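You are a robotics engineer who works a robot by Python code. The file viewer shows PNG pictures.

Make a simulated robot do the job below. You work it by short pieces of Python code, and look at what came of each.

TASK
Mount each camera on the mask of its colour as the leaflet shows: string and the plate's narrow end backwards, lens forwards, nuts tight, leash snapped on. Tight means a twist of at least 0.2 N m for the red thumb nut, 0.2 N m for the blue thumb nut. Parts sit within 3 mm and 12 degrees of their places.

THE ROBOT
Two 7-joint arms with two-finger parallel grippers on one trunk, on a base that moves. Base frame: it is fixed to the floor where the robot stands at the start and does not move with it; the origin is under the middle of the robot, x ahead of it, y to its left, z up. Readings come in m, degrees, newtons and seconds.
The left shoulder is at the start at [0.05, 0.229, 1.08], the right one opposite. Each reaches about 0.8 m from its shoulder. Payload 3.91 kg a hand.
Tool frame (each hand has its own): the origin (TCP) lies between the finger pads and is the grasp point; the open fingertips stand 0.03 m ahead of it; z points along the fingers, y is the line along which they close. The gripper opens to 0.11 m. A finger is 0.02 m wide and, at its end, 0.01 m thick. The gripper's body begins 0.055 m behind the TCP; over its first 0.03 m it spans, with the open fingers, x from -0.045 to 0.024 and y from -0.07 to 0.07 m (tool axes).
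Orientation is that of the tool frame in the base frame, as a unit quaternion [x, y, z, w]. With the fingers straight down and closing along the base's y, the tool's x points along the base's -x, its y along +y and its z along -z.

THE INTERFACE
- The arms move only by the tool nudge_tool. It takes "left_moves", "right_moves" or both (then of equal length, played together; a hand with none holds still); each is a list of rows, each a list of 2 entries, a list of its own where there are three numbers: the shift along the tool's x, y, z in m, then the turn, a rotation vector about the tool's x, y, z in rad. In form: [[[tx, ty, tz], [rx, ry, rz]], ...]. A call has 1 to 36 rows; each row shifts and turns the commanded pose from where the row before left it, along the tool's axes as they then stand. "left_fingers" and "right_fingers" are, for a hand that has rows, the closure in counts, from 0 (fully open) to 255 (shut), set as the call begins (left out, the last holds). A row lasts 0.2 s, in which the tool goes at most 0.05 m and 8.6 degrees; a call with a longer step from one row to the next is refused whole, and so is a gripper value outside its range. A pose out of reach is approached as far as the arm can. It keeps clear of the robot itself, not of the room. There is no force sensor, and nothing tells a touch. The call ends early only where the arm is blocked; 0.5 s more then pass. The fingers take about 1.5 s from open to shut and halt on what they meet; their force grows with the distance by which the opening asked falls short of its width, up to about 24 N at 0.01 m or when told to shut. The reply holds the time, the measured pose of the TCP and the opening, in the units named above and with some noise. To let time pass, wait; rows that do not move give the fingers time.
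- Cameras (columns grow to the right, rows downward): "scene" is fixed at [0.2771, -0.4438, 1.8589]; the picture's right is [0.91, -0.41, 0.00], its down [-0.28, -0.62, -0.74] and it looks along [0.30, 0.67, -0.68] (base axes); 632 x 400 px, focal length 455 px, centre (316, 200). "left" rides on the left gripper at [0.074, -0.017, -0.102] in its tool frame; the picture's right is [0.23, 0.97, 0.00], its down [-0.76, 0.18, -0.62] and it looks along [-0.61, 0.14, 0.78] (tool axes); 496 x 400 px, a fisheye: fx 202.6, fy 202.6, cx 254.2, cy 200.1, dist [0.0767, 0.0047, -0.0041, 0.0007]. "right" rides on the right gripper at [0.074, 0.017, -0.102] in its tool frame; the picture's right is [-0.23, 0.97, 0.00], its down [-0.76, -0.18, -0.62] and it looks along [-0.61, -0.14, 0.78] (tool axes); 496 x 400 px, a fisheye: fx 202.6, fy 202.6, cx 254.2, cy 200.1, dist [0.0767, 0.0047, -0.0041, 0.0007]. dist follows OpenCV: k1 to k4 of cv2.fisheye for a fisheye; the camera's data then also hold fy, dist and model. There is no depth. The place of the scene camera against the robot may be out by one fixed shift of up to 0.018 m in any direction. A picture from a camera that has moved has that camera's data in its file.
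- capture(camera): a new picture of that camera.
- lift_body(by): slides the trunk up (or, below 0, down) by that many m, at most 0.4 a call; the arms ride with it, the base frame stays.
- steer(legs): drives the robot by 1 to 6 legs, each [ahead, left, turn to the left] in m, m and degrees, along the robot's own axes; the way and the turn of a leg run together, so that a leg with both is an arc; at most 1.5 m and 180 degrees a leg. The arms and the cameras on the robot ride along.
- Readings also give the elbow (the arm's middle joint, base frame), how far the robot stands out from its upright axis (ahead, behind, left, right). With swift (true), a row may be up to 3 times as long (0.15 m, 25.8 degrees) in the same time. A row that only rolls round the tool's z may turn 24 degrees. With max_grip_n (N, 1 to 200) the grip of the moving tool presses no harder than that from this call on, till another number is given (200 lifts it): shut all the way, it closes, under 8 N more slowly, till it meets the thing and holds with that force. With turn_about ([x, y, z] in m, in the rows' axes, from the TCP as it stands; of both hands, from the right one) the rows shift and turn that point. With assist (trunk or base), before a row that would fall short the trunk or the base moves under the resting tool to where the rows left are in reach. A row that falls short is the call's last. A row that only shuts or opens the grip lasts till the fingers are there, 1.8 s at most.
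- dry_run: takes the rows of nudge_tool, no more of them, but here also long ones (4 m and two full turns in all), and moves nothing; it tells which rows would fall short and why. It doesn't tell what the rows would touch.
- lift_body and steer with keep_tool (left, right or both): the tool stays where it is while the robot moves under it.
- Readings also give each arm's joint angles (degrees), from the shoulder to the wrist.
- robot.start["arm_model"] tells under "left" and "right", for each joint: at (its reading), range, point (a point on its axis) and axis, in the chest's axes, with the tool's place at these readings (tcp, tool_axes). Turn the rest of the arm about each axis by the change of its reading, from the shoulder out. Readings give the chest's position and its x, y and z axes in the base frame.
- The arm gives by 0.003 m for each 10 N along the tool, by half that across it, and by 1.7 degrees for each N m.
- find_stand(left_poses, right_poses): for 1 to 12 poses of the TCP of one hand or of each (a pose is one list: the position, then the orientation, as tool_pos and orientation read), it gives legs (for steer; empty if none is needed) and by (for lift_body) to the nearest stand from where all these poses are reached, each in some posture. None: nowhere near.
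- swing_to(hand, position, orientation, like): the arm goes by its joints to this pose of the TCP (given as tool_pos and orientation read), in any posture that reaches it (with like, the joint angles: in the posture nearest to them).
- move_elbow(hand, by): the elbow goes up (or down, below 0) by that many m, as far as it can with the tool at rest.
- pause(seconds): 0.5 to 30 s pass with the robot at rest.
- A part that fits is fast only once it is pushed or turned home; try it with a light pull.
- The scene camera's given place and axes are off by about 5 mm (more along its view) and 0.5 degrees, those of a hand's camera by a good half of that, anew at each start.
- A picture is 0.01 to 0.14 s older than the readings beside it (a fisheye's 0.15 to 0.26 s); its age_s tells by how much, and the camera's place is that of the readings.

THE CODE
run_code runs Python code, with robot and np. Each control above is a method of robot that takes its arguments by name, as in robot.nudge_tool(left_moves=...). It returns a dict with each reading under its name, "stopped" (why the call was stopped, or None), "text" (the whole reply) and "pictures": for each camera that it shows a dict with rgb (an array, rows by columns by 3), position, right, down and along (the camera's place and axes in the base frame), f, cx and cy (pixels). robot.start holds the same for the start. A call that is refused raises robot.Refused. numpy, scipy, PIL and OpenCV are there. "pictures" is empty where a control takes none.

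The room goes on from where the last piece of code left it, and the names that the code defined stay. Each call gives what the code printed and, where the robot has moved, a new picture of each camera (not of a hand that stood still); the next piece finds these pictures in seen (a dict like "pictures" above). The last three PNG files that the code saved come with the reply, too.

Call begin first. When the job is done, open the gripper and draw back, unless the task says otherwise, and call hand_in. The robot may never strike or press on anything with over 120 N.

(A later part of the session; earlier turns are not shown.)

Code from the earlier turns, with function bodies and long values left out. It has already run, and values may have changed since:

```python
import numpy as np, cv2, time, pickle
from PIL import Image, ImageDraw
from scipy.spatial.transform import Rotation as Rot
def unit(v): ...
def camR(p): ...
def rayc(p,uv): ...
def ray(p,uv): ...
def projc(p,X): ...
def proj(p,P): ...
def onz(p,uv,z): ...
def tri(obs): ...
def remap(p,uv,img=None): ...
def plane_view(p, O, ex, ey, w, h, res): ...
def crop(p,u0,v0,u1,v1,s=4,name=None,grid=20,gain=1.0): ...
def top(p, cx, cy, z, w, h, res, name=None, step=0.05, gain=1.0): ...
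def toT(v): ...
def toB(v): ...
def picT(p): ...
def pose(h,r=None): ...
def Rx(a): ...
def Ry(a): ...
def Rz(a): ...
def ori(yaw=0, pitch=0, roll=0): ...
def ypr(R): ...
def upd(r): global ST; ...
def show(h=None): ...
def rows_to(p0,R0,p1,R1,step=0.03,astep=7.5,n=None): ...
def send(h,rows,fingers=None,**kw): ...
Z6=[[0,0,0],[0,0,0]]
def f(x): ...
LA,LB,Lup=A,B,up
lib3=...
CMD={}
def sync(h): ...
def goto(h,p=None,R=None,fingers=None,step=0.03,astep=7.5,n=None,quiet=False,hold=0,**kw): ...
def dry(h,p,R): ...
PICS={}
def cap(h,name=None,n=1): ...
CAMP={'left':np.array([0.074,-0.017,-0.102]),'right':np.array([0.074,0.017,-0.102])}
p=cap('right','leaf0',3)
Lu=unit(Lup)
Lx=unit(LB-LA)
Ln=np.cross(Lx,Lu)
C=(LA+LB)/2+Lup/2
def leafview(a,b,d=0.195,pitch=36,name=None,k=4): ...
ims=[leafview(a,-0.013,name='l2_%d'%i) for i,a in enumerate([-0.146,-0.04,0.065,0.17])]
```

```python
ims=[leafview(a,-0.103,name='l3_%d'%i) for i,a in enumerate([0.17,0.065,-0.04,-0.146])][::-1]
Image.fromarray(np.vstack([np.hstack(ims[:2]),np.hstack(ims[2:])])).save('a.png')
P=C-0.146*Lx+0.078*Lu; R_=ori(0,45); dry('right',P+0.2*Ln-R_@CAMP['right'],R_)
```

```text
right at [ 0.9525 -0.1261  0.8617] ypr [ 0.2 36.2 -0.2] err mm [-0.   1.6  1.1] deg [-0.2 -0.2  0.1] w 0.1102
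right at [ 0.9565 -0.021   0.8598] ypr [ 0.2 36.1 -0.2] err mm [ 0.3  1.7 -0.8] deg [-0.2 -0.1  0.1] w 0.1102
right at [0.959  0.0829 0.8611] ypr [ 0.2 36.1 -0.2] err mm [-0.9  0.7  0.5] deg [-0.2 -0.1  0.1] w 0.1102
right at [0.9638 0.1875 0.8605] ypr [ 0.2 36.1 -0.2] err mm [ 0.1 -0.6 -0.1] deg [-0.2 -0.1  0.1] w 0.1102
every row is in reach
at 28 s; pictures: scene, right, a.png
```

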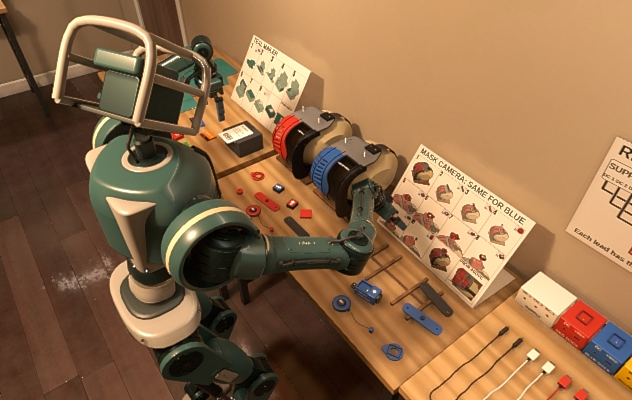

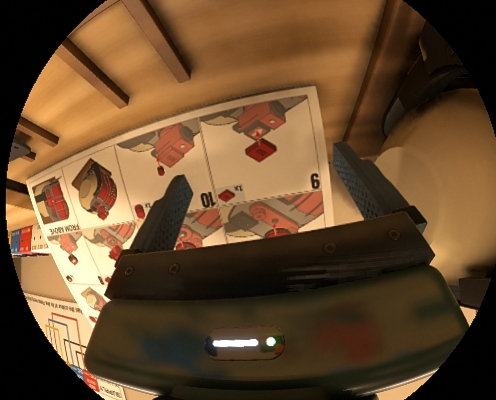

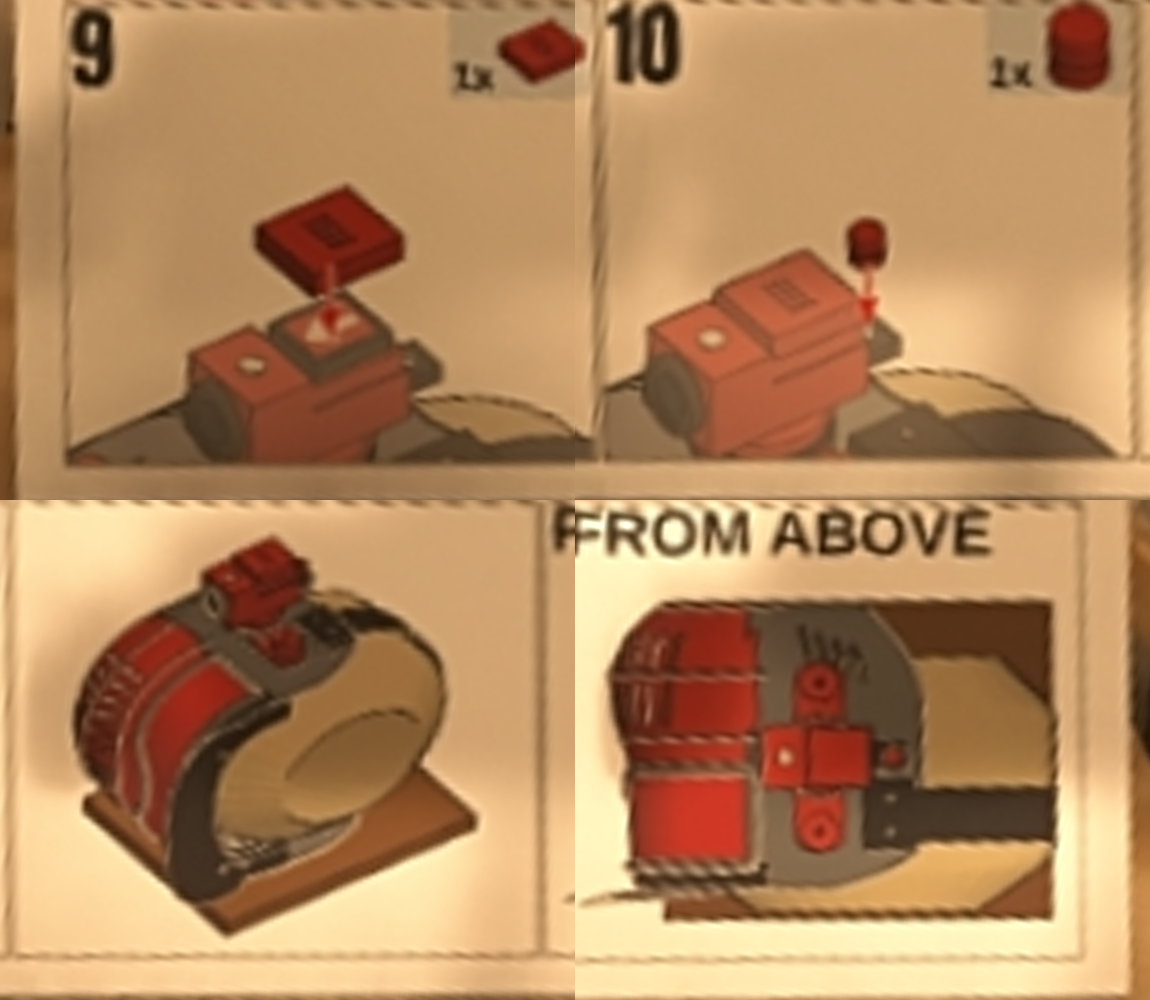

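```python
goto('right',[0.97,0.15,0.93])
ims=[leafview(a,0.078,pitch=40,name='l1_%d'%i) for i,a in enumerate([-0.13,-0.04,0.065,0.17])]
Image.fromarray(np.vstack([np.hstack(ims[:2]),np.hstack(ims[2:])])).save('a.png'); show('right')
```

```text
right at [0.9694 0.1492 0.9296] ypr [ 0.3 36.1 -0.1] err mm [-0.6 -0.8 -0.4] deg [-0.1 -0.1  0.2] w 0.1102
right at [1.0551 0.1682 1.0267] ypr [ 0. 40.  0.] err mm [-1.  -0.7  1. ] deg [ 0.  -0.   0.1] w 0.1102
right at [1.0519 0.0794 1.0272] ypr [-0.  40.   0.2] err mm [-1.1  0.4  1.5] deg [ 0.1 -0.   0.1] w 0.1102
right at [ 1.0489 -0.0253  1.0257] ypr [-0.  40.   0.2] err mm [-0.4  0.6 -0. ] deg [ 0.1 -0.   0.1] w 0.1102
right at [ 1.0443 -0.1305  1.0273] ypr [-0.  40.   0.2] err mm [-1.3  0.4  1.6] deg [ 0.1 -0.   0.1] w 0.1102
right p [ 1.0443 -0.1305  1.0273] ypr [-0.  40.   0.2] w 0.1102 q [80.4, 33.5, -65.6, 31.0, 73.3, -52.9, -5.6] elb [ 0.626 -0.087  1.165]
at 35 s; pictures: scene, right, a.png
```

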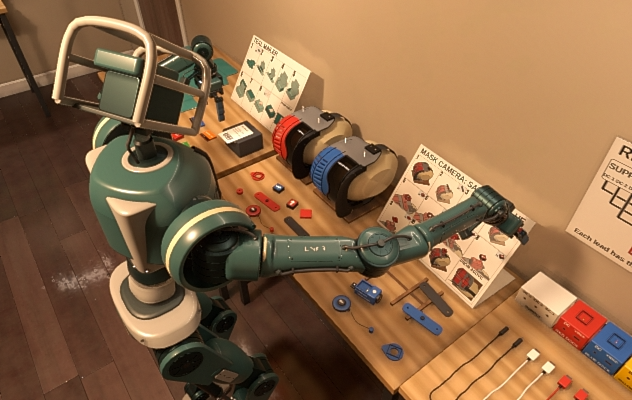

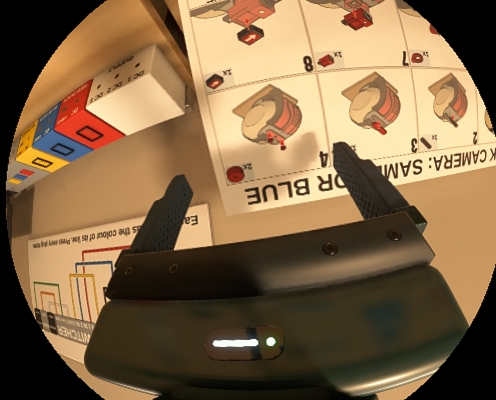

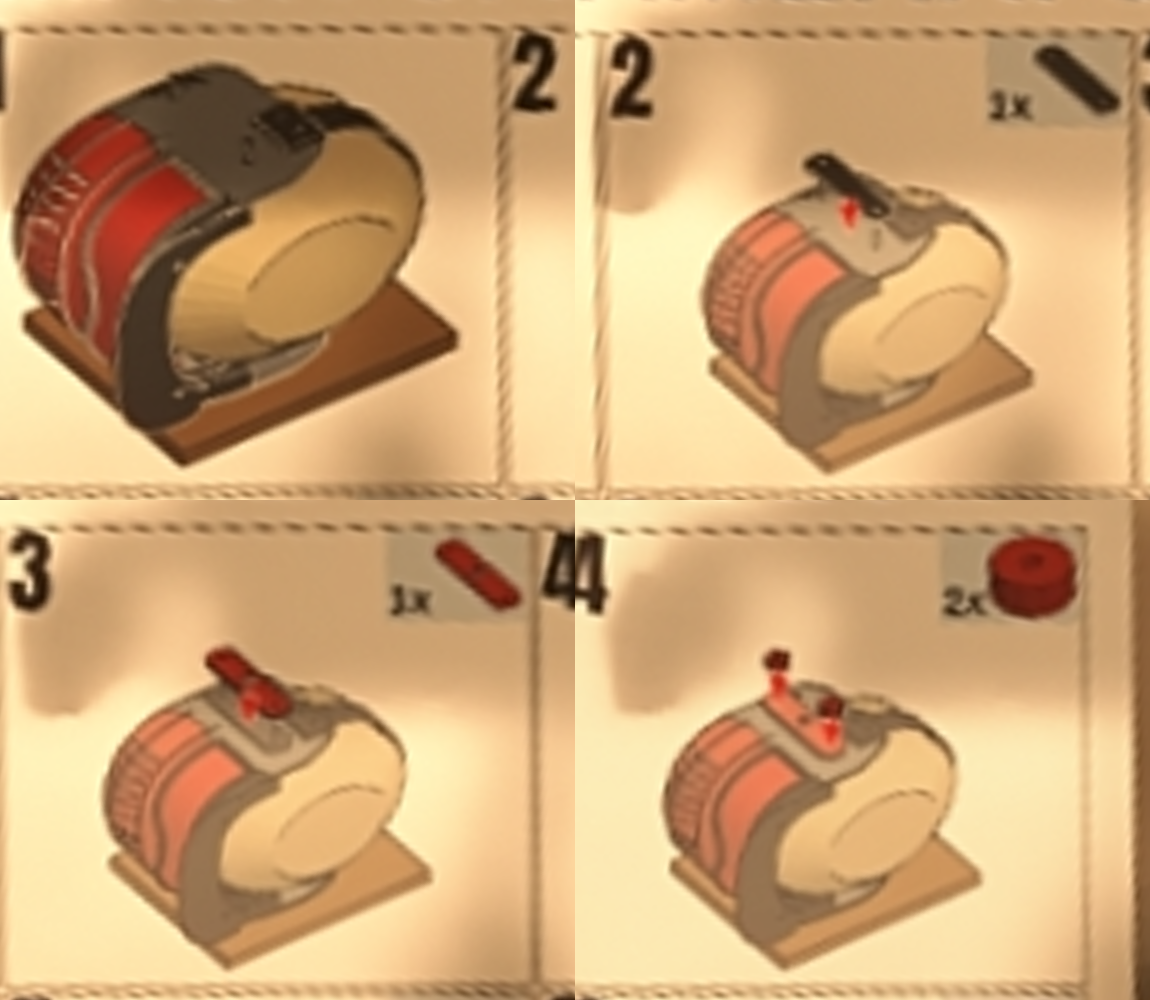

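```python
goto('right',[0.92,-0.08,0.97],ori(0,20))
goto('right',[0.90,-0.08,0.86],ori(0,0),hold=1); p=cap('right','s1',3); show('right')
top(p,0.86,-0.06,0.765,0.30,0.22,0.0003,'a.png')
goto('right',[0.76,-0.06,0.86],ori(0,0),hold=1); p=cap('right','s2',3); show('right')
top(p,0.72,-0.04,0.765,0.30,0.22,0.0003,'b.png')
```

```text
right at [ 0.9182 -0.0783  0.9691] ypr [-0.1 20.6 -0.2] err mm [-1.8  1.7 -0.9] deg [-0.2 -0.6 -0.2] w 0.1102
right at [ 0.9003 -0.0803  0.8616] ypr [-0.2  0.2  0.1] err mm [ 0.3 -0.3  1.6] deg [ 0.1 -0.2 -0.2] w 0.1102
right p [ 0.9003 -0.0803  0.8616] ypr [-0.2  0.2  0.1] w 0.1102 q [69.2, 36.0, -76.6, 43.9, 77.8, -78.4, 7.7] elb [ 0.606 -0.099  1.113]
right at [ 0.7596 -0.0595  0.8617] ypr [-0.2  0.3 -0. ] err mm [-0.4  0.5  1.7] deg [-0.  -0.3 -0.2] w 0.1102
right p [ 0.7596 -0.0595  0.8617] ypr [-0.2  0.3 -0. ] w 0.1102 q [60.5, 62.2, -78.5, 93.8, 75.2, -76.0, 32.6] elb [ 0.504 -0.197  1.126]
at 39 s; pictures: scene, right, a.png, b.png
```

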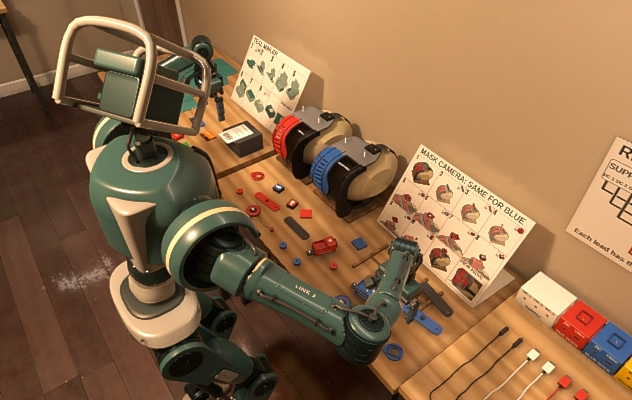

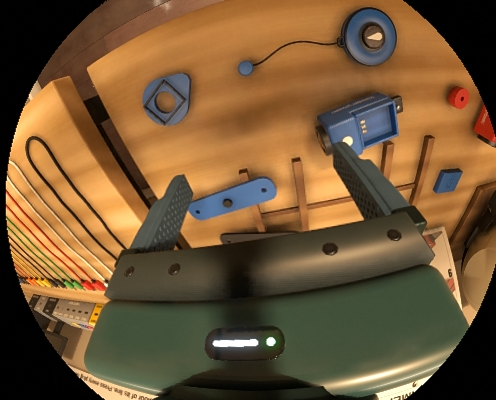

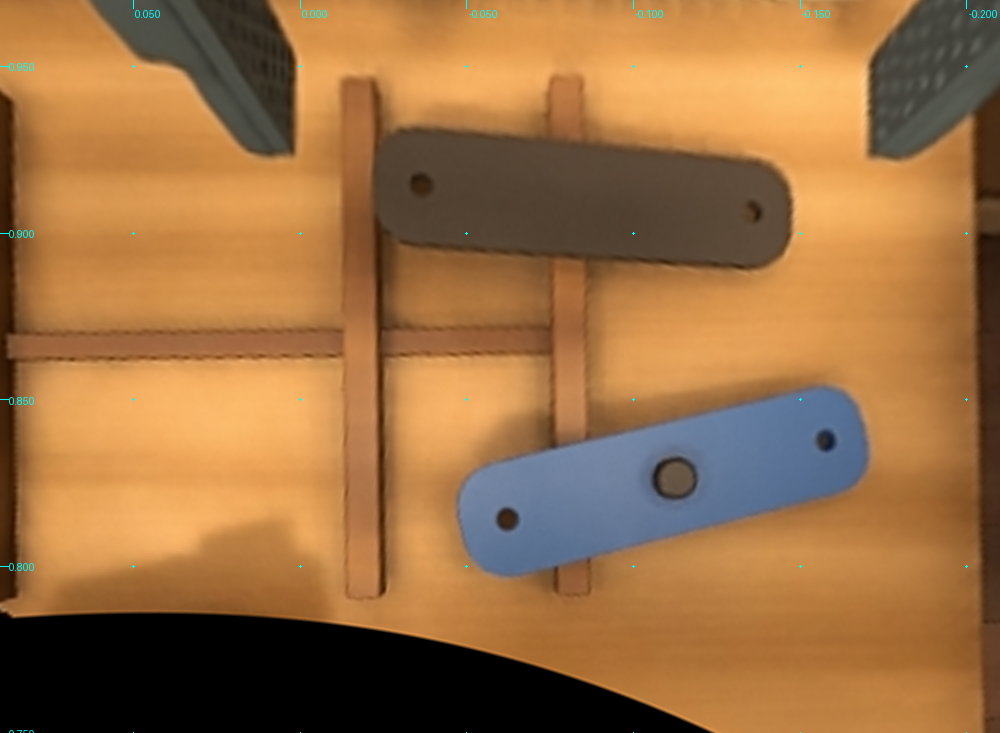

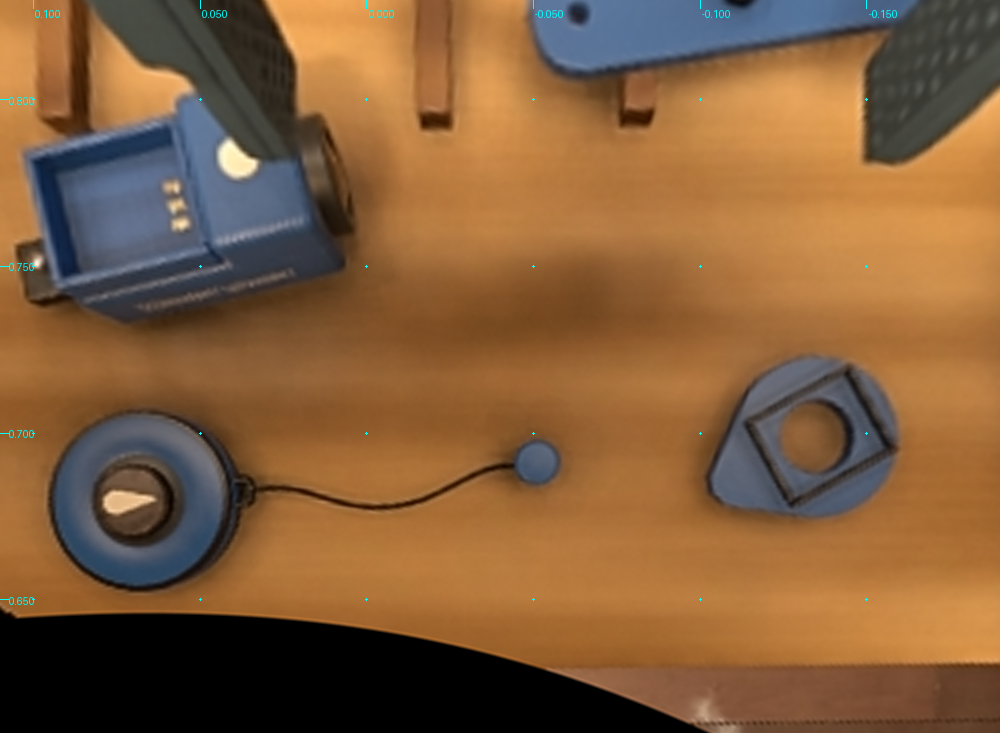

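```python
def lookat(h,Q,R,d=0.22,ang=20,**kw):
    # put Q at distance d along a ray 'ang' degrees from tool z (towards -x)
    a=np.radians(ang); dirn=R@np.array([-np.sin(a),0,np.cos(a)])
    return np.asarray(Q)-d*dirn-R@CAMP[h]
Q=np.array([0.76,-0.04,0.77])
views=[(0,0,0,0.25),(40,0,0,0.23),(85,0,0,0.24),(130,0,0,0.23),(60,20,0,0.24),(0,25,0,0.24),(-45,15,0,0.24),(-90,0,0,0.24),(-45,-15,0,0.24),(0,-20,0,0.23),(0,0,20,0.25),(0,0,-20,0.25)]
for i,(y_,p_,r_,d) in enumerate(views):
    R_=ori(y_,p_,r_); t=lookat('right',Q,R_,d)
    assert t[2]>0.86,t
    r=goto('right',t,R_,hold=2)
    if r['stopped']: break
    cap('right','c%d'%i,2)
show('right')
ims=[PICS['c%d'%i]['rgb'][:260] for i in range(12) if 'c%d'%i in PICS]
while len(ims)%3: ims.append(ims[-1]*0)
Image.fromarray(np.vstack([np.hstack(ims[i:i+3]) for i in range(0,len(ims),3)])).save('a.png')
```

```text
right at [ 0.7476 -0.0571  0.904 ] ypr [-0.2  0.4  0.1] err mm [-0.9 -0.1  1.1] deg [ 0.1 -0.4 -0.2] w 0.1102
right at [ 0.7665 -0.0557  0.8847] ypr [40.2  0.1  0.1] err mm [-0.8  0.3  0.6] deg [0.1 0.  0.2] w 0.1102
right at [ 0.7757 -0.05    0.8951] ypr [85.1 -0.2  0. ] err mm [-0.6 -0.5  1.6] deg [-0.2  0.   0.1] w 0.1102
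right at [ 0.7758 -0.0323  0.8838] ypr [130.3  -0.    0.1] err mm [-0.2  0.3 -0.3] deg [-0.1  0.1  0.3] w 0.1102
right at [ 0.7487 -0.0917  0.8835] ypr [60.  20.1  0.2] err mm [-1.  -0.   0.2] deg [0.2 0.1 0. ] w 0.1102
right at [ 0.7007 -0.0555  0.8796] ypr [ 0.1 25.2 -0.1] err mm [0.2 1.5 1.1] deg [-0.1 -0.2  0. ] w 0.1102
right at [ 0.7193 -0.0239  0.8881] ypr [-45.2  15.2  -0.2] err mm [-0.5  0.   0.9] deg [-0.2  0.  -0.2] w 0.1102
right at [ 0.7421 -0.0313  0.8946] ypr [-90.2   0.2  -0.1] err mm [-0.9  0.6  1.1] deg [-0.2  0.1 -0.2] w 0.1102
right at [ 0.7641 -0.068   0.8922] ypr [-44.8 -14.9   0.1] err mm [-0.9  1.1  0.8] deg [-0.  -0.2  0.1] w 0.1102
right at [ 0.7946 -0.0574  0.8801] ypr [  0.1 -19.8   0.1] err mm [-0.  -0.4  1.3] deg [ 0.1 -0.2  0. ] w 0.1102
right at [ 0.7484 -0.1021  0.8896] ypr [ 0.2  0.3 19.9] err mm [-0.1 -0.6  0.5] deg [-0.1 -0.3  0.2] w 0.1102
right at [ 0.7479 -0.0103  0.9015] ypr [ -0.3   0.2 -20. ] err mm [-0.6  0.3  0.8] deg [ 0.  -0.2 -0.3] w 0.1102
right p [ 0.7479 -0.0103  0.9015] ypr [ -0.3   0.2 -20. ] w 0.1102 q [61.0, 51.6, -75.5, 103.5, 58.0, -101.1, 50.1] elb [ 0.544 -0.165  1.106]
at 62 s; pictures: scene, right, a.png
```

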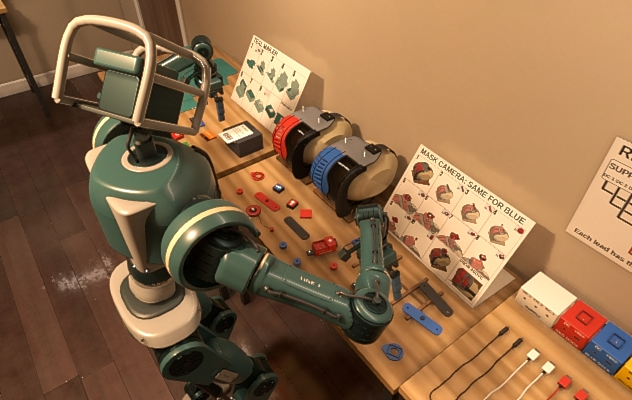

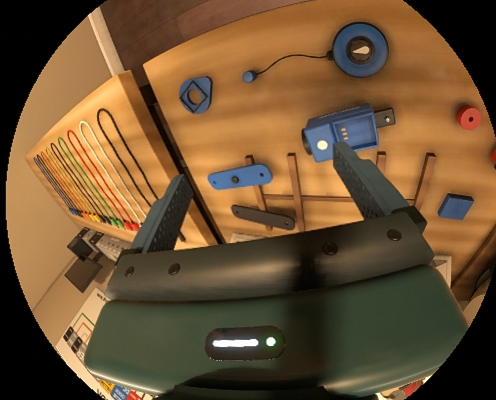

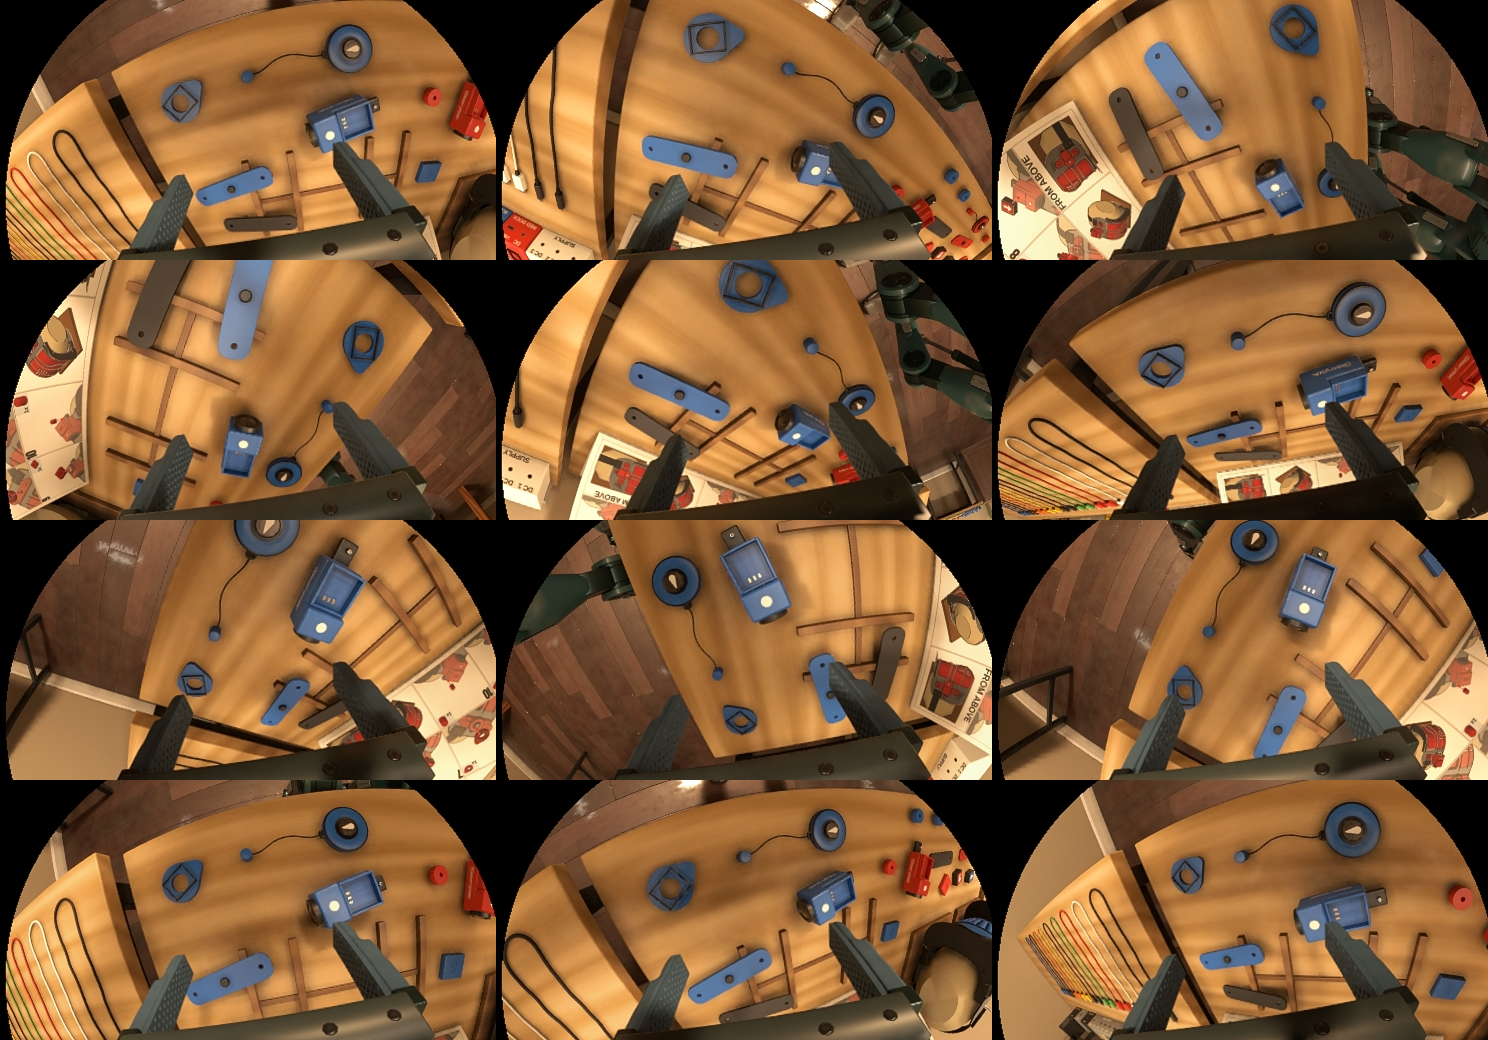

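```python
lib4=r'''
from scipy.optimize import least_squares
HE={'left':np.zeros(6),'right':np.zeros(6)}   # camera-frame correction: rotvec, shift
def fix(p,he=None,dw=None):
    q=dict(p); raw=p.get('raw') or {k:p[k] for k in ('position','right','down','along')}
    he=HE.get(p.get('cam'),np.zeros(6)) if he is None else he
    R=camR(raw); pos=raw['position']+R@he[3:]; R=R@Rot.from_rotvec(he[:3]).as_matrix()
    if dw is not None:
        D=Rot.from_rotvec(dw[:3]).as_matrix(); c=p['tool'][0]
        R=D@R; pos=c+D@(pos-c)+dw[3:]
    q.update(position=pos,right=R[:,0],down=R[:,1],along=R[:,2],raw=raw); return q
def patch(p,X,n,size,res):
    n=unit(n); ex=unit(np.cross(n,[1,0,0])*-1) if abs(n[0])<0.95 else np.array([0,-1.,0]); ey=np.cross(ex,n)
    return plane_view(p,X,ex,ey,size,size,res),ex,ey
def match(pref,p,X,n,size=0.012,search=0.006,res=0.00025):
    a,ex,ey=patch(pref,X,n,size,res); b,_,_=patch(p,X,n,size+2*search,res)
    m=cv2.matchTemplate(b.astype('f4'),a.astype('f4'),cv2.TM_CCOEFF_NORMED)
    j,i=np.unravel_index(m.argmax(),m.shape); s=m[j,i]
    if not(0<i<m.shape[1]-1 and 0<j<m.shape[0]-1): return None,0
    di=0.5*(m[j,i-1]-m[j,i+1])/(m[j,i-1]-2*s+m[j,i+1]); dj=0.5*(m[j-1,i]-m[j+1,i])/(m[j-1,i]-2*s+m[j+1,i])
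    c=(m.shape[0]-1)/2
    return proj(p,X+ex*(i+di-c)*res+ey*(j+dj-c)*res),s
def gripmask(cam):
    m=np.ones((400,496),'u1')
    if cam=='right':
        cv2.fillPoly(m,[np.array([(0,400),(85,330),(110,255),(128,245),(155,198),(176,168),(197,178),(196,200),(180,243),(355,213),(330,165),(330,138),(350,138),(378,158),(425,205),(440,265),(480,340),(496,400)])],0)
    else:
        cv2.fillPoly(m,[np.array([(0,400),(60,330),(84,240),(105,203),(150,158),(172,140),(188,145),(183,185),(160,220),(335,243),(316,190),(322,172),(338,172),(360,200),(388,248),(425,345),(496,400)])],0)
    yy,xx=np.mgrid[:400,:496]; m[np.hypot(xx-254,yy-200)>240]=0
    return cv2.erode(m,np.ones((9,9),'u1'))
GM={c:gripmask(c) for c in ('left','right')}
def vis(p,X):
    u,v=proj(p,X); return 6<u<490 and 6<v<394 and GM[p['cam']][int(v),int(u)]>0
'''
open('lib4.py','w').write(lib4); exec(lib4)
c=lambda i:PICS['c%d'%i]
F={'barR':[(0,(205,193)),(2,(169,56))],'barL':[(0,(262,177)),(2,(214,125))],'boss':[(0,(231,188)),(2,(190,92))],
'button':[(0,(329,135)),(2,(279,197)),(7,(270,81))],'pointer':[(0,(349,48)),(7,(180,60)),(11,(362,48))],'bead':[(0,(247,76)),(2,(327,103)),(7,(221,153))],
'nut':[(0,(433,96)),(11,(470,118))],'plate':[(0,(181,102)),(2,(301,29)),(7,(243,200))],'padR':[(0,(232,224)),(2,(127,102))],'padL':[(0,(289,220)),(2,(152,169))]}
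X0={}
for k,o in F.items():
    X0[k],e=tri([(c(i),uv) for i,uv in o]); print(k,X0[k],e)
```

```text
barR [ 0.8413 -0.1597  0.7494] [array([-0.4, -0.2]), array([-0.3,  0.6])]
barL [ 0.8218 -0.0645  0.7653] [array([-1.5, -1.1]), array([-0.9,  2.1])]
boss [ 0.8309 -0.1114  0.7655] [array([-0.7, -0.5]), array([-0.4,  1. ])]
button [0.7666 0.0229 0.8086] [array([2. , 4.4]), array([ 1.8, -3.3]), array([-1.9, -0.9])]
pointer [0.6799 0.0672 0.758 ] [array([-1.8,  0.7]), array([-2.6, -1.4]), array([-0.3,  1.4])]
bead [ 0.6908 -0.0525  0.7654] [array([-1.7,  0.2]), array([-2.6,  1.4]), array([-2.5,  0.1])]
nut [0.7399 0.1776 0.7799] [array([0.1, 0.6]), array([-0. , -0.8])]
plate [ 0.6983 -0.1369  0.7585] [array([-1.4,  0. ]), array([-1.4,  1.4]), array([-0.8, -0.1])]
padR [ 0.9165 -0.1363  0.7526] [array([0.2, 0.2]), array([ 0.2, -0.3])]
padL [ 0.9446 -0.035   0.7409] [array([0.7, 0.9]), array([ 0.7, -1.3])]
at 62 s; pictures: none, as the robot has not moved
```

```python
def BA(views,obs,X,cam,he0=None,sp=0.0006,sa=0.12,freeHE=True,verbose=True):
    keys=[k for k in X if sum(o[0]==k for o in obs)>=2]; obs=[o for o in obs if o[0] in keys]
    vi={v:i for i,v in enumerate(views)}; ki={k:i for i,k in enumerate(keys)}
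    nv=len(views); he0=HE[cam] if he0 is None else he0
    byv={v:(np.array([ki[o[0]] for o in obs if o[1]==v],int),np.array([o[2] for o in obs if o[1]==v]).reshape(-1,2)) for v in views}
    def res(x):
        he=x[:6]; dw=x[6:6+6*nv].reshape(nv,6); P=x[6+6*nv:].reshape(-1,3); out=[]
        for v in views:
            idx,uv=byv[v]
            if len(idx): out.append(((proj(fix(PICS[v],he,dw[vi[v]]),P[idx])-uv)/0.25).ravel())
        pri=(dw/np.array([np.radians(sa)]*3+[sp]*3)).ravel()
        return np.concatenate(out+[pri,(he-(0 if freeHE else he0))/(np.array([0.01]*3+[0.005]*3) if freeHE else 1e-6)])
    x0=np.r_[he0,np.zeros(6*nv),np.array([X[k] for k in keys]).ravel()]
    s=least_squares(res,x0,loss='soft_l1',x_scale=0.001,f_scale=2.0)
    x=s.x; r=s.fun[:2*len(obs)]*0.25
    cov=np.linalg.pinv(s.jac.T@s.jac)
    if verbose:
        print('n obs',len(obs),'rms',np.sqrt(np.mean(r**2)),'med',np.median(abs(r)))
        print('he deg',np.degrees(x[:3]),'mm',x[3:6]*1000,'sd',np.degrees(np.sqrt(np.diag(cov))[:3]),np.sqrt(np.diag(cov))[3:6]*1000)
    dw=x[6:6+6*nv].reshape(nv,6)
    return x[:6],{v:dw[vi[v]] for v in views},{k:x[6+6*nv:].reshape(-1,3)[ki[k]] for k in keys}
def track(views,X,N,SZ,DW={},search=0.006,thr=0.8):
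    obs=[]; P={v:fix(PICS[v],None,DW.get(v)) for v in views}
    for k in X:
        vs=[v for v in views if vis(P[v],X[k]) and unit(P[v]['position']-X[k])@N[k]>0.5]
        if len(vs)<2: continue
        ref=max(vs,key=lambda v:(unit(P[v]['position']-X[k])@N[k])/np.linalg.norm(P[v]['position']-X[k]))
        if k in REF: 
            ref,uv=REF[k]
            d=ray(P[ref],uv); Xk=P[ref]['position']+d*((X[k]-P[ref]['position'])@d)
        else:
            Xk=X[k]; REF[k]=(ref,proj(P[ref],Xk))
        for v in vs:
            if v==ref: obs.append((k,v,REF[k][1])); continue
            uv,s=match(P[ref],P[v],Xk,N[k],SZ[k],search,res=0.0004)
            if uv is not None and s>thr: obs.append((k,v,uv))
    return obs
views=['c%d'%i for i in range(12)]+['s1','s2']
X=dict(X0); X['padL']=np.array([0.916,-0.036,0.762]); X['nut'][2]=0.765; X['nut'][:2]=onz(c(0),(433,96),0.765)[:2]
REF={'barR':('c2',np.array([169.,56])),'barL':('c2',np.array([214.,125])),'boss':('c2',np.array([190.,92])),'button':('c7',np.array([270.,81])),'pointer':('c0',np.array([349.,48])),'bead':('c0',np.array([247.,76])),'nut':('c11',np.array([470.,118])),'padR':('c2',np.array([127.,102])),'padL':('c2',np.array([152.,169])),'plate':('c2',np.array([301.,29]))}
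N={k:np.array([0,0,1.]) for k in X}; SZ={k:0.014 for k in X}; SZ.update(boss=0.018,plate=0.05,button=0.02,bead=0.02,pointer=0.018)
obs=track(views,X,N,SZ,search=0.008,thr=0.7)
he,DW,X1=BA(views,obs,X,'right'); 
for k in X1: print(k,X1[k],sum(o[0]==k for o in obs))
HE['right']=he; X.update(X1)
obs=track(views,X,N,SZ,DW,search=0.003,thr=0.8)
he,DW,X1=BA(views,obs,X,'right'); 
for k in X1: print(k,X1[k],sum(o[0]==k for o in obs))
for v in views: print(v,np.degrees(DW[v][:3]).round(2),(DW[v][3:]*1000).round(1))
```

```text
n obs 76 rms 0.19194749286065754 med 0.0908495009598198
he deg [-0.5714  0.312   0.2233] mm [-3.3442 -1.9434  2.6247] sd [0.1331 0.1546 0.1699] [0.558  0.8694 1.1624]
barR [ 0.8351 -0.1548  0.7674] 6
barL [ 0.8174 -0.0685  0.7785] 11
boss [ 0.8278 -0.111   0.7746] 12
button [0.7648 0.0197 0.8015] 7
pointer [0.6803 0.0576 0.7731] 7
bead [ 0.6925 -0.054   0.769 ] 9
nut [0.7421 0.1771 0.7765] 3
plate [ 0.7016 -0.135   0.766 ] 10
padR [ 0.9065 -0.1332  0.767 ] 6
padL [ 0.9152 -0.0478  0.7824] 5
n obs 88 rms 0.1334274580304812 med 0.07091654753767784
he deg [-0.492   0.1738  0.1346] mm [-2.6607 -1.4437  2.4245] sd [0.0915 0.1333 0.1454] [0.4781 0.736  1.1192]
barR [ 0.8351 -0.155   0.7676] 10
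barL [ 0.8174 -0.0684  0.7788] 13
boss [ 0.8278 -0.111   0.7747] 12
button [0.765  0.0198 0.8017] 10
pointer [0.6805 0.0576 0.7737] 10
bead [ 0.6925 -0.0538  0.7699] 7
nut [0.7424 0.177  0.7762] 6
plate [ 0.7015 -0.135   0.7663] 10
padR [ 0.9067 -0.1335  0.7671] 5
padL [ 0.9156 -0.0475  0.7824] 5
c0 [-0.02 -0.01  0.05] [-0.1 -1.  -0.6]
c1 [ 0.08 -0.06 -0.13] [1.  0.  0.2]
c2 [ 0.04  0.02 -0.12] [ 0.   0.1 -0.6]
c3 [-0.04 -0.04  0.02] [-0.1 -0.4  1.2]
c4 [-0.06 -0.04  0.09] [-0.3  0.   0.2]
c5 [-0.01 -0.02  0.14] [-0.1 -0.1 -0.3]
c6 [-0.03 -0.07 -0.01] [ 0.6  0.5 -0. ]
c7 [0.06 0.09 0.08] [-0.7  0.   0.1]
c8 [ 0.03  0.04 -0.22] [-0.   0.  -0.1]
c9 [-0.01  0.08 -0.23] [-0.3  1.6  0.4]
c10 [ 0.02 -0.01  0.09] [0.2 0.2 0.5]
c11 [-0.02 -0.03  0.1 ] [-0.   0.3  0. ]
s1 [-0.02  0.01  0.01] [-0.  -0.2 -1.3]
s2 [-0.03 -0.    0.03] [ 0.  -0.8  0.2]
at 62 s; pictures: none, as the robot has not moved
```

```python
HE['right']=he; X.update(X1)
Rtc=Rot.from_matrix([PICS[v]['tool'][1].T@camR(PICS[v]) for v in PICS]).mean().as_matrix()
ptc=np.array([PICS[v]['tool'][1].T@(PICS[v]['position']-PICS[v]['tool'][0]) for v in PICS])
print(Rtc, ptc.mean(0), ptc.std(0))
RTC={'right':Rtc}; PTC={'right':ptc.mean(0)}
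goto('right',[0.76,0.05,0.90],ori(0,0))
def steer(a,l,t=0,**kw):
    r=upd(robot.steer(legs=[[a,l,t]],**kw)); sync('left'); sync('right'); show(); return r
steer(0,0.25)
goto('right',[0.80,0.23,0.87],ori(0,0),hold=2); p=fix(cap('right','s3',3))
top(p,0.77,0.25,0.77,0.30,0.26,0.0003,'a.png')
goto('right',[0.78,0.46,0.87],ori(0,0),hold=2); p=fix(cap('right','s4',3))
top(p,0.75,0.47,0.77,0.30,0.24,0.0003,'b.png'); show('right')
```

```text
[[-0.2271 -0.7616 -0.6069]
 [ 0.9739 -0.178  -0.141 ]
 [-0.0007 -0.6231  0.7821]] [ 0.0737  0.017  -0.1024] [0.0007 0.0008 0.0008]
right at [0.7607 0.0492 0.8997] ypr [-0.4  0.1 -0. ] err mm [ 0.7 -0.8 -0.3] deg [-0.  -0.1 -0.4] w 0.1102
left p [0.6667 0.9941 1.0869] ypr [ 0.3  0.1 -0. ] w 0.1098 q [31.1, 78.0, -9.6, 108.6, 86.8, -114.0, 22.3] elb [0.404 1.076 1.16 ]
right p [0.7579 0.3016 0.901 ] ypr [-0.4  0.2 -0. ] w 0.1102 q [57.4, 50.0, -67.7, 101.3, 69.3, -90.3, 47.8] elb [0.54  0.092 1.096]
base [0.3066 0.5463 0.    ] 12.6 chest [0.306  0.5456 1.2044] t 65.3
right at [0.7986 0.2294 0.8686] ypr [0.1 0.  0.1] err mm [-1.4 -0.6 -1.4] deg [ 0.1 -0.   0.1] w 0.1102
right at [0.7793 0.4582 0.8707] ypr [ 0.1  0.1 -0. ] err mm [-0.7 -1.8  0.7] deg [-0.  -0.1  0.1] w 0.1102
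right p [0.7793 0.4582 0.8707] ypr [ 0.1  0.1 -0. ] w 0.1102 q [59.2, 23.9, -72.9, 87.4, 62.0, -91.9, 58.9] elb [0.609 0.209 1.06 ]
at 69 s; pictures: scene, right, left, a.png, b.png
```

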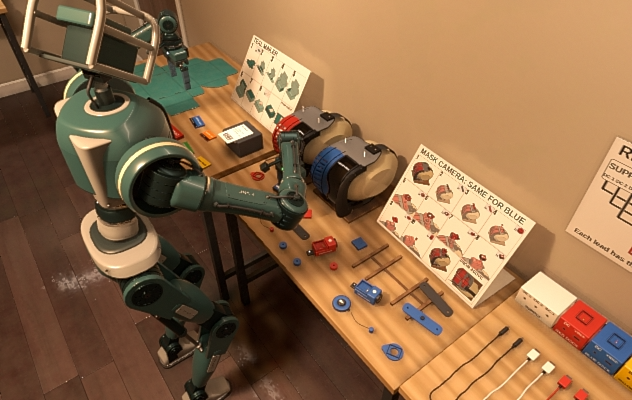

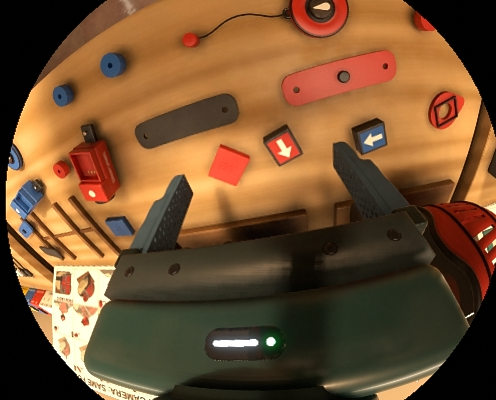

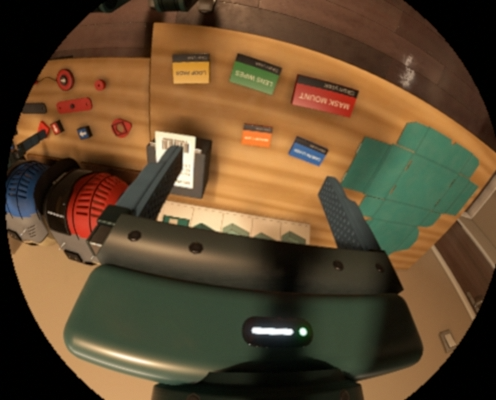

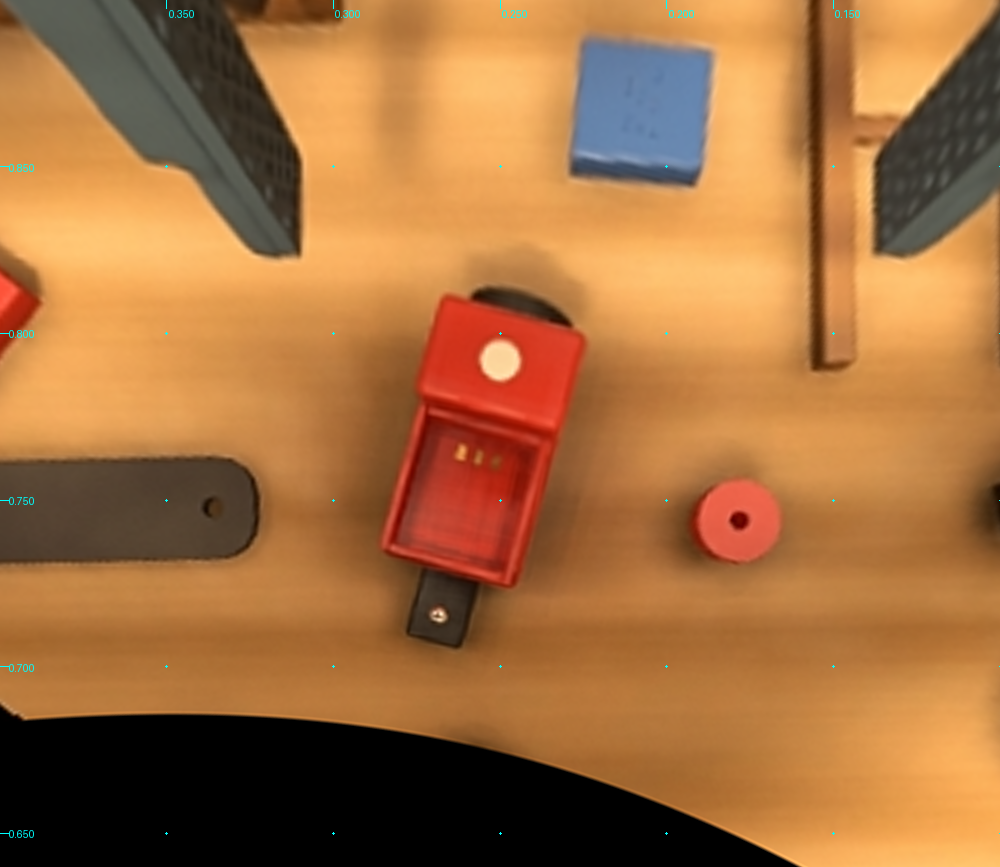

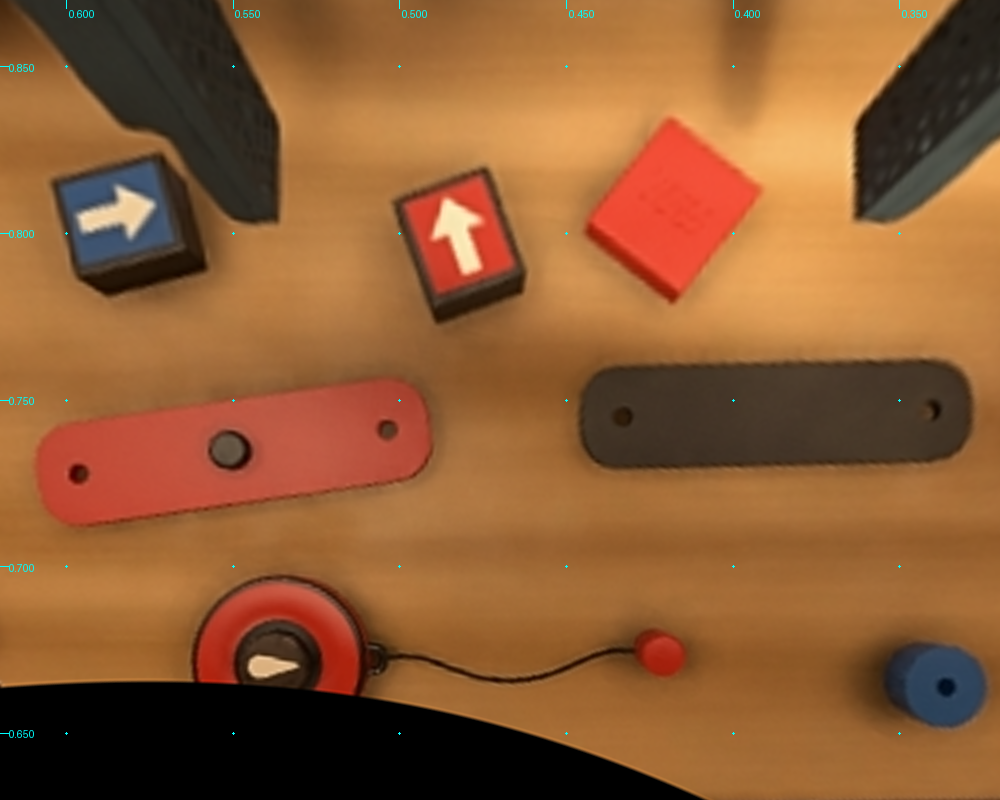

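```python
p0=fix(cap('right',None,2)); Xa=np.array([0.80,0.482,0.775])
for i in range(10):
    upd(robot.pause(seconds=1.0)); p=fix(cap('right',None,1))
    q=dict(p0); q['rgb']=p['rgb']
    uv,s=match(p0,q,Xa,[0,0,1],0.04,0.003)
    print(ST['time'],pose('right')[0],p['raw']['position'],p['tool'][1].T@(p['raw']['position']-p['tool'][0]),p['raw']['along'],(uv-proj(p0,Xa)).round(2), toT(ST['chest position']))
```

```text
69.7 [0.7792 0.4582 0.8706] [0.7049 0.474  0.972 ] [ 0.0743  0.0161 -0.1014] [ 0.6063 -0.1387 -0.7831] [ 0.59 -0.32] [0.3052 0.5453 1.2033]
70.7 [0.7793 0.4582 0.8707] [0.7049 0.474  0.972 ] [ 0.0744  0.0162 -0.1013] [ 0.6063 -0.1389 -0.783 ] [ 0.64 -0.42] [0.3052 0.5453 1.2033]
71.7 [0.7793 0.4582 0.8707] [0.7049 0.474  0.972 ] [ 0.0744  0.0162 -0.1013] [ 0.6064 -0.1388 -0.7831] [ 0.59 -0.37] [0.3052 0.5453 1.2033]
72.7 [0.7793 0.4582 0.8707] [0.7049 0.474  0.972 ] [ 0.0744  0.0162 -0.1013] [ 0.6063 -0.1389 -0.783 ] [ 0.59 -0.39] [0.3052 0.5453 1.2033]
73.7 [0.7793 0.4582 0.8707] [0.7049 0.474  0.972 ] [ 0.0744  0.0162 -0.1013] [ 0.6064 -0.1388 -0.783 ] [ 0.59 -0.38] [0.3052 0.5453 1.2033]
74.7 [0.7793 0.4582 0.8707] [0.7049 0.474  0.972 ] [ 0.0744  0.0162 -0.1013] [ 0.6064 -0.1388 -0.783 ] [ 0.58 -0.38] [0.3052 0.5453 1.2033]
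75.7 [0.7793 0.4582 0.8707] [0.7049 0.474  0.972 ] [ 0.0744  0.0162 -0.1013] [ 0.6064 -0.1388 -0.783 ] [ 0.58 -0.38] [0.3052 0.5453 1.2033]
76.7 [0.7793 0.4582 0.8707] [0.7049 0.474  0.972 ] [ 0.0744  0.0162 -0.1013] [ 0.6064 -0.1388 -0.783 ] [ 0.59 -0.39] [0.3052 0.5453 1.2033]
77.7 [0.7793 0.4582 0.8707] [0.7049 0.474  0.972 ] [ 0.0744  0.0162 -0.1013] [ 0.6064 -0.1388 -0.783 ] [ 0.59 -0.38] [0.3052 0.5453 1.2033]
78.7 [0.7793 0.4582 0.8707] [0.7049 0.474  0.972 ] [ 0.0744  0.0162 -0.1013] [ 0.6064 -0.1388 -0.783 ] [ 0.59 -0.38] [0.3052 0.5453 1.2033]
at 79 s; pictures: scene
```

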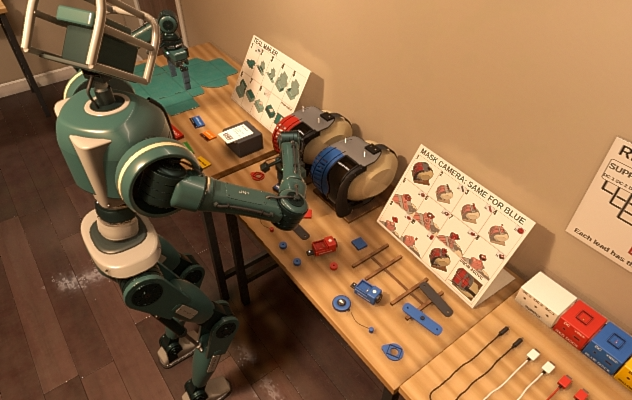

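```python
vs=[(0,0,0,0.25),(40,0,0,0.23),(85,0,0,0.24),(130,0,0,0.23),(60,20,0,0.24),(0,25,0,0.24),(-45,15,0,0.24),(-90,0,0,0.24),(-45,-15,0,0.24),(0,-20,0,0.23),(0,0,20,0.25),(0,0,-20,0.25)]
for i,(y_,p_,r_,d) in enumerate(vs):
    R_=ori(y_,p_,r_); PICS['c%d'%i]['cmd']=(lookat('right',Q,R_,d),R_)
PICS['s1']['cmd']=(np.array([0.90,-0.08,0.86]),ori());PICS['s2']['cmd']=(np.array([0.76,-0.06,0.86]),ori())
def withpose(p,pr):
    q=dict(p); h=p['cam']; R=pr[1]@RTC[h]; q.pop('raw',None)
    q.update(position=pr[0]+pr[1]@PTC[h],right=R[:,0],down=R[:,1],along=R[:,2]); return q
for src in ['tool','cmd','avg']:
    vv=[]
    for v in views:
        p=PICS[v]
        if src=='avg':
            Rc=camR(p)@Rtc.T; pc=p['position']-Rc@PTC['right']
            pr=((pc+p['tool'][0]+p['cmd'][0])/3,Rot.from_matrix([Rc,p['tool'][1],p['cmd'][1]]).mean().as_matrix())
        else: pr=p[src]
        PICS[v+src]=withpose(p,pr); vv.append(v+src)
    o2=[(k,v+src,uv) for k,v,uv in obs]
    he2,DW2,X2=BA(vv,o2,X,'right'); A_=np.array(list(DW2.values()))
    print(src,np.degrees(A_[:,:3].std(0)),A_[:,3:].std(0)*1000, X2['barR'],X2['barL'])
A_=np.array(list(DW.values())); print('cam',np.degrees(A_[:,:3].std(0)),A_[:,3:].std(0)*1000)
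```

```text
n obs 88 rms 0.1310065691648671 med 0.08106662563679379
he deg [-0.5046  0.0542  0.1382] mm [-2.9986 -1.9102  3.1114] sd [0.0914 0.1323 0.145 ] [0.471  0.7375 1.1291]
tool [0.0543 0.0396 0.1268] [0.2373 0.3271 0.6941] [ 0.8356 -0.1559  0.767 ] [ 0.818  -0.0693  0.778 ]
n obs 88 rms 0.13514112942679782 med 0.07537380937824167
he deg [-0.5237  0.0804  0.1319] mm [-2.8499 -2.2562  4.279 ] sd [0.0938 0.1335 0.1453] [0.472  0.7518 1.1358]
cmd [0.0558 0.061  0.1464] [0.3414 0.3644 0.4586] [ 0.8359 -0.1553  0.7657] [ 0.8181 -0.0691  0.7769]
n obs 88 rms 0.12945541389172727 med 0.07368689567356057
he deg [-0.5037  0.1029  0.1328] mm [-2.841  -1.8498  3.2819] sd [0.0911 0.132  0.144 ] [0.4684 0.7251 1.1131]
avg [0.0432 0.0389 0.1098] [0.1741 0.3025 0.4744] [ 0.8355 -0.1554  0.7668] [ 0.8178 -0.069   0.7779]
cam [0.0394 0.0456 0.115 ] [0.3936 0.5971 0.5676]
at 79 s; pictures: none, as the robot has not moved
```

```python
lib5=r'''
def cap(h,name=None,n=2,wait=0.5,usecmd=True):
    if wait: upd(robot.pause(seconds=wait))
    ps=[robot.capture(camera=h)['pictures'][h] for _ in range(n)]
    p=picT(ps[-1])
    if n>1: p['rgb']=np.round(np.mean([q['rgb'].astype(float) for q in ps],0)).astype('u1')
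    p['cam']=h
    if h!='scene':
        p['read']=pose(h); p['w']=ST[h+'_width']; p['q']=ST[h+'_joint angles']; p['cmd']=CMD[h]; p['tool']=p['read']
        if h in RTC:
            Rc=camR(p)@RTC[h].T; pc=p['position']-Rc@PTC[h]; p['campose']=(pc,Rc)
            ps_=[pc,p['read'][0]]; Rs=[Rc,Rc,p['read'][1]]
            if usecmd and np.linalg.norm(CMD[h][0]-(pc+p['read'][0])/2)<0.0025: ps_.append(CMD[h][0])
            p['tool']=(np.mean(ps_,0),Rot.from_matrix(Rs).mean().as_matrix())
            p=fix(withpose(p,p['tool']))
    if name: PICS[name]=p
    return p
def withpose(p,pr):
    q=dict(p); h=p['cam']; R=pr[1]@RTC[h]; q.pop('raw',None)
    q.update(position=pr[0]+pr[1]@PTC[h],right=R[:,0],down=R[:,1],along=R[:,2],tool=pr); return q
def intool(p): return fix(withpose(p,(np.zeros(3),np.eye(3))))
def steer(a,l,t=0,**kw):
    r=upd(robot.steer(legs=[[a,l,t]],**kw)); upd(robot.pause(seconds=0.5)); sync('left'); sync('right'); show(); return r
def base():
    b=ST['robot x, y, heading']; return toT([b[0],b[1],0])[:2], b[2]-12.3
def drive(x,y):
    b,hd=base(); d=Rz(-hd)@np.array([x-b[0],y-b[1],0]); return steer(float(d[0]),float(d[1]))
def lookat(h,Q,R,d=0.22,ang=20):
    a=np.radians(ang); dirn=R@np.array([-np.sin(a),0,np.cos(a)])
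    return np.asarray(Q)-d*dirn-R@CAMP[h]
'''
open('lib5.py','w').write(lib5); exec(lib5)
HE['right']=np.r_[np.radians([-0.5037,0.1029,0.1328]),np.array([-2.841,-1.8498,3.2819])/1000]
goto('right',[0.76,0.32,1.0]); goto('right',[0.74,0.25,1.12],ori(-20,0))
steer(0,0,45)
```

```text
right at [0.7606 0.3203 1.0013] ypr [0.2 0.  0.2] err mm [0.6 0.3 1.3] deg [ 0.2 -0.   0.2] w 0.1102
right at [0.7422 0.2495 1.1217] ypr [-20.   -0.    0.2] err mm [ 2.2 -0.5  1.7] deg [ 0.2 -0.1  0. ] w 0.1102
left p [0.2449 1.119  1.0866] ypr [45.2 -0.   0.2] w 0.1098 q [30.8, 77.8, -9.3, 108.7, 86.6, -114.1, 22.3] elb [-0.001  0.995  1.154]
right p [0.8224 0.6433 1.1215] ypr [24.9 -0.   0. ] w 0.1102 q [92.2, 60.2, -73.3, 104.7, 96.0, -107.7, 65.9] elb [0.806 0.359 1.216]
base [0.3025 0.5418 0.    ] 57.5 chest [0.3044 0.5455 1.2047] t 84.9
at 85 s; pictures: scene, right, left
```

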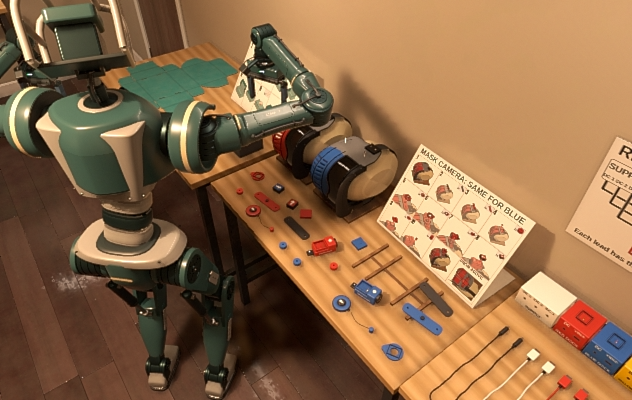

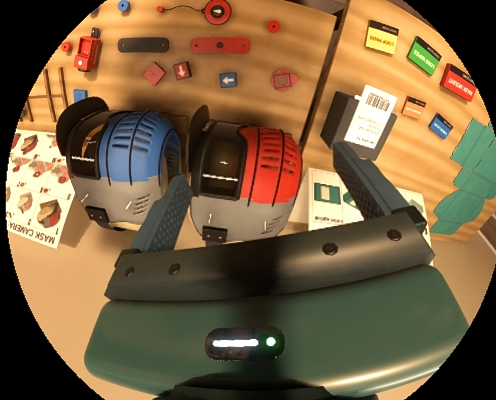

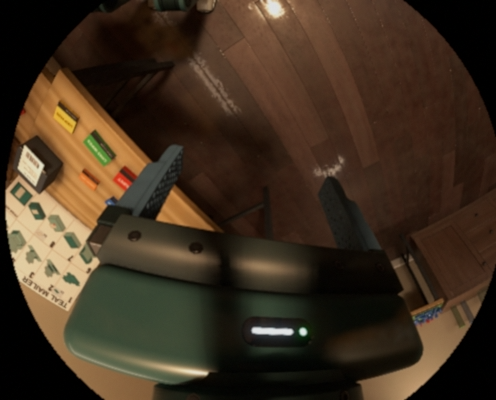

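```python
p1=cap('right','m0')
goto('right',[0.98,0.52,1.12],ori(0,0)); show('right'); p2=cap('right','m1')
crop(p1,60,90,320,260,4,'a.png'); crop(p2,100,50,420,240,3,'b.png')
```

```text
right at [0.978  0.5193 1.1192] ypr [ 0.2 -0.3  0. ] err mm [-2.  -0.7 -0.8] deg [0.  0.3 0.2] w 0.1102
right p [0.978  0.5193 1.1192] ypr [ 0.2 -0.3  0. ] w 0.1102 q [92.2, 70.6, -73.6, 78.5, 87.3, -108.3, 52.7] elb [0.788 0.302 1.218]
at 88 s; pictures: scene, right, a.png, b.png
```

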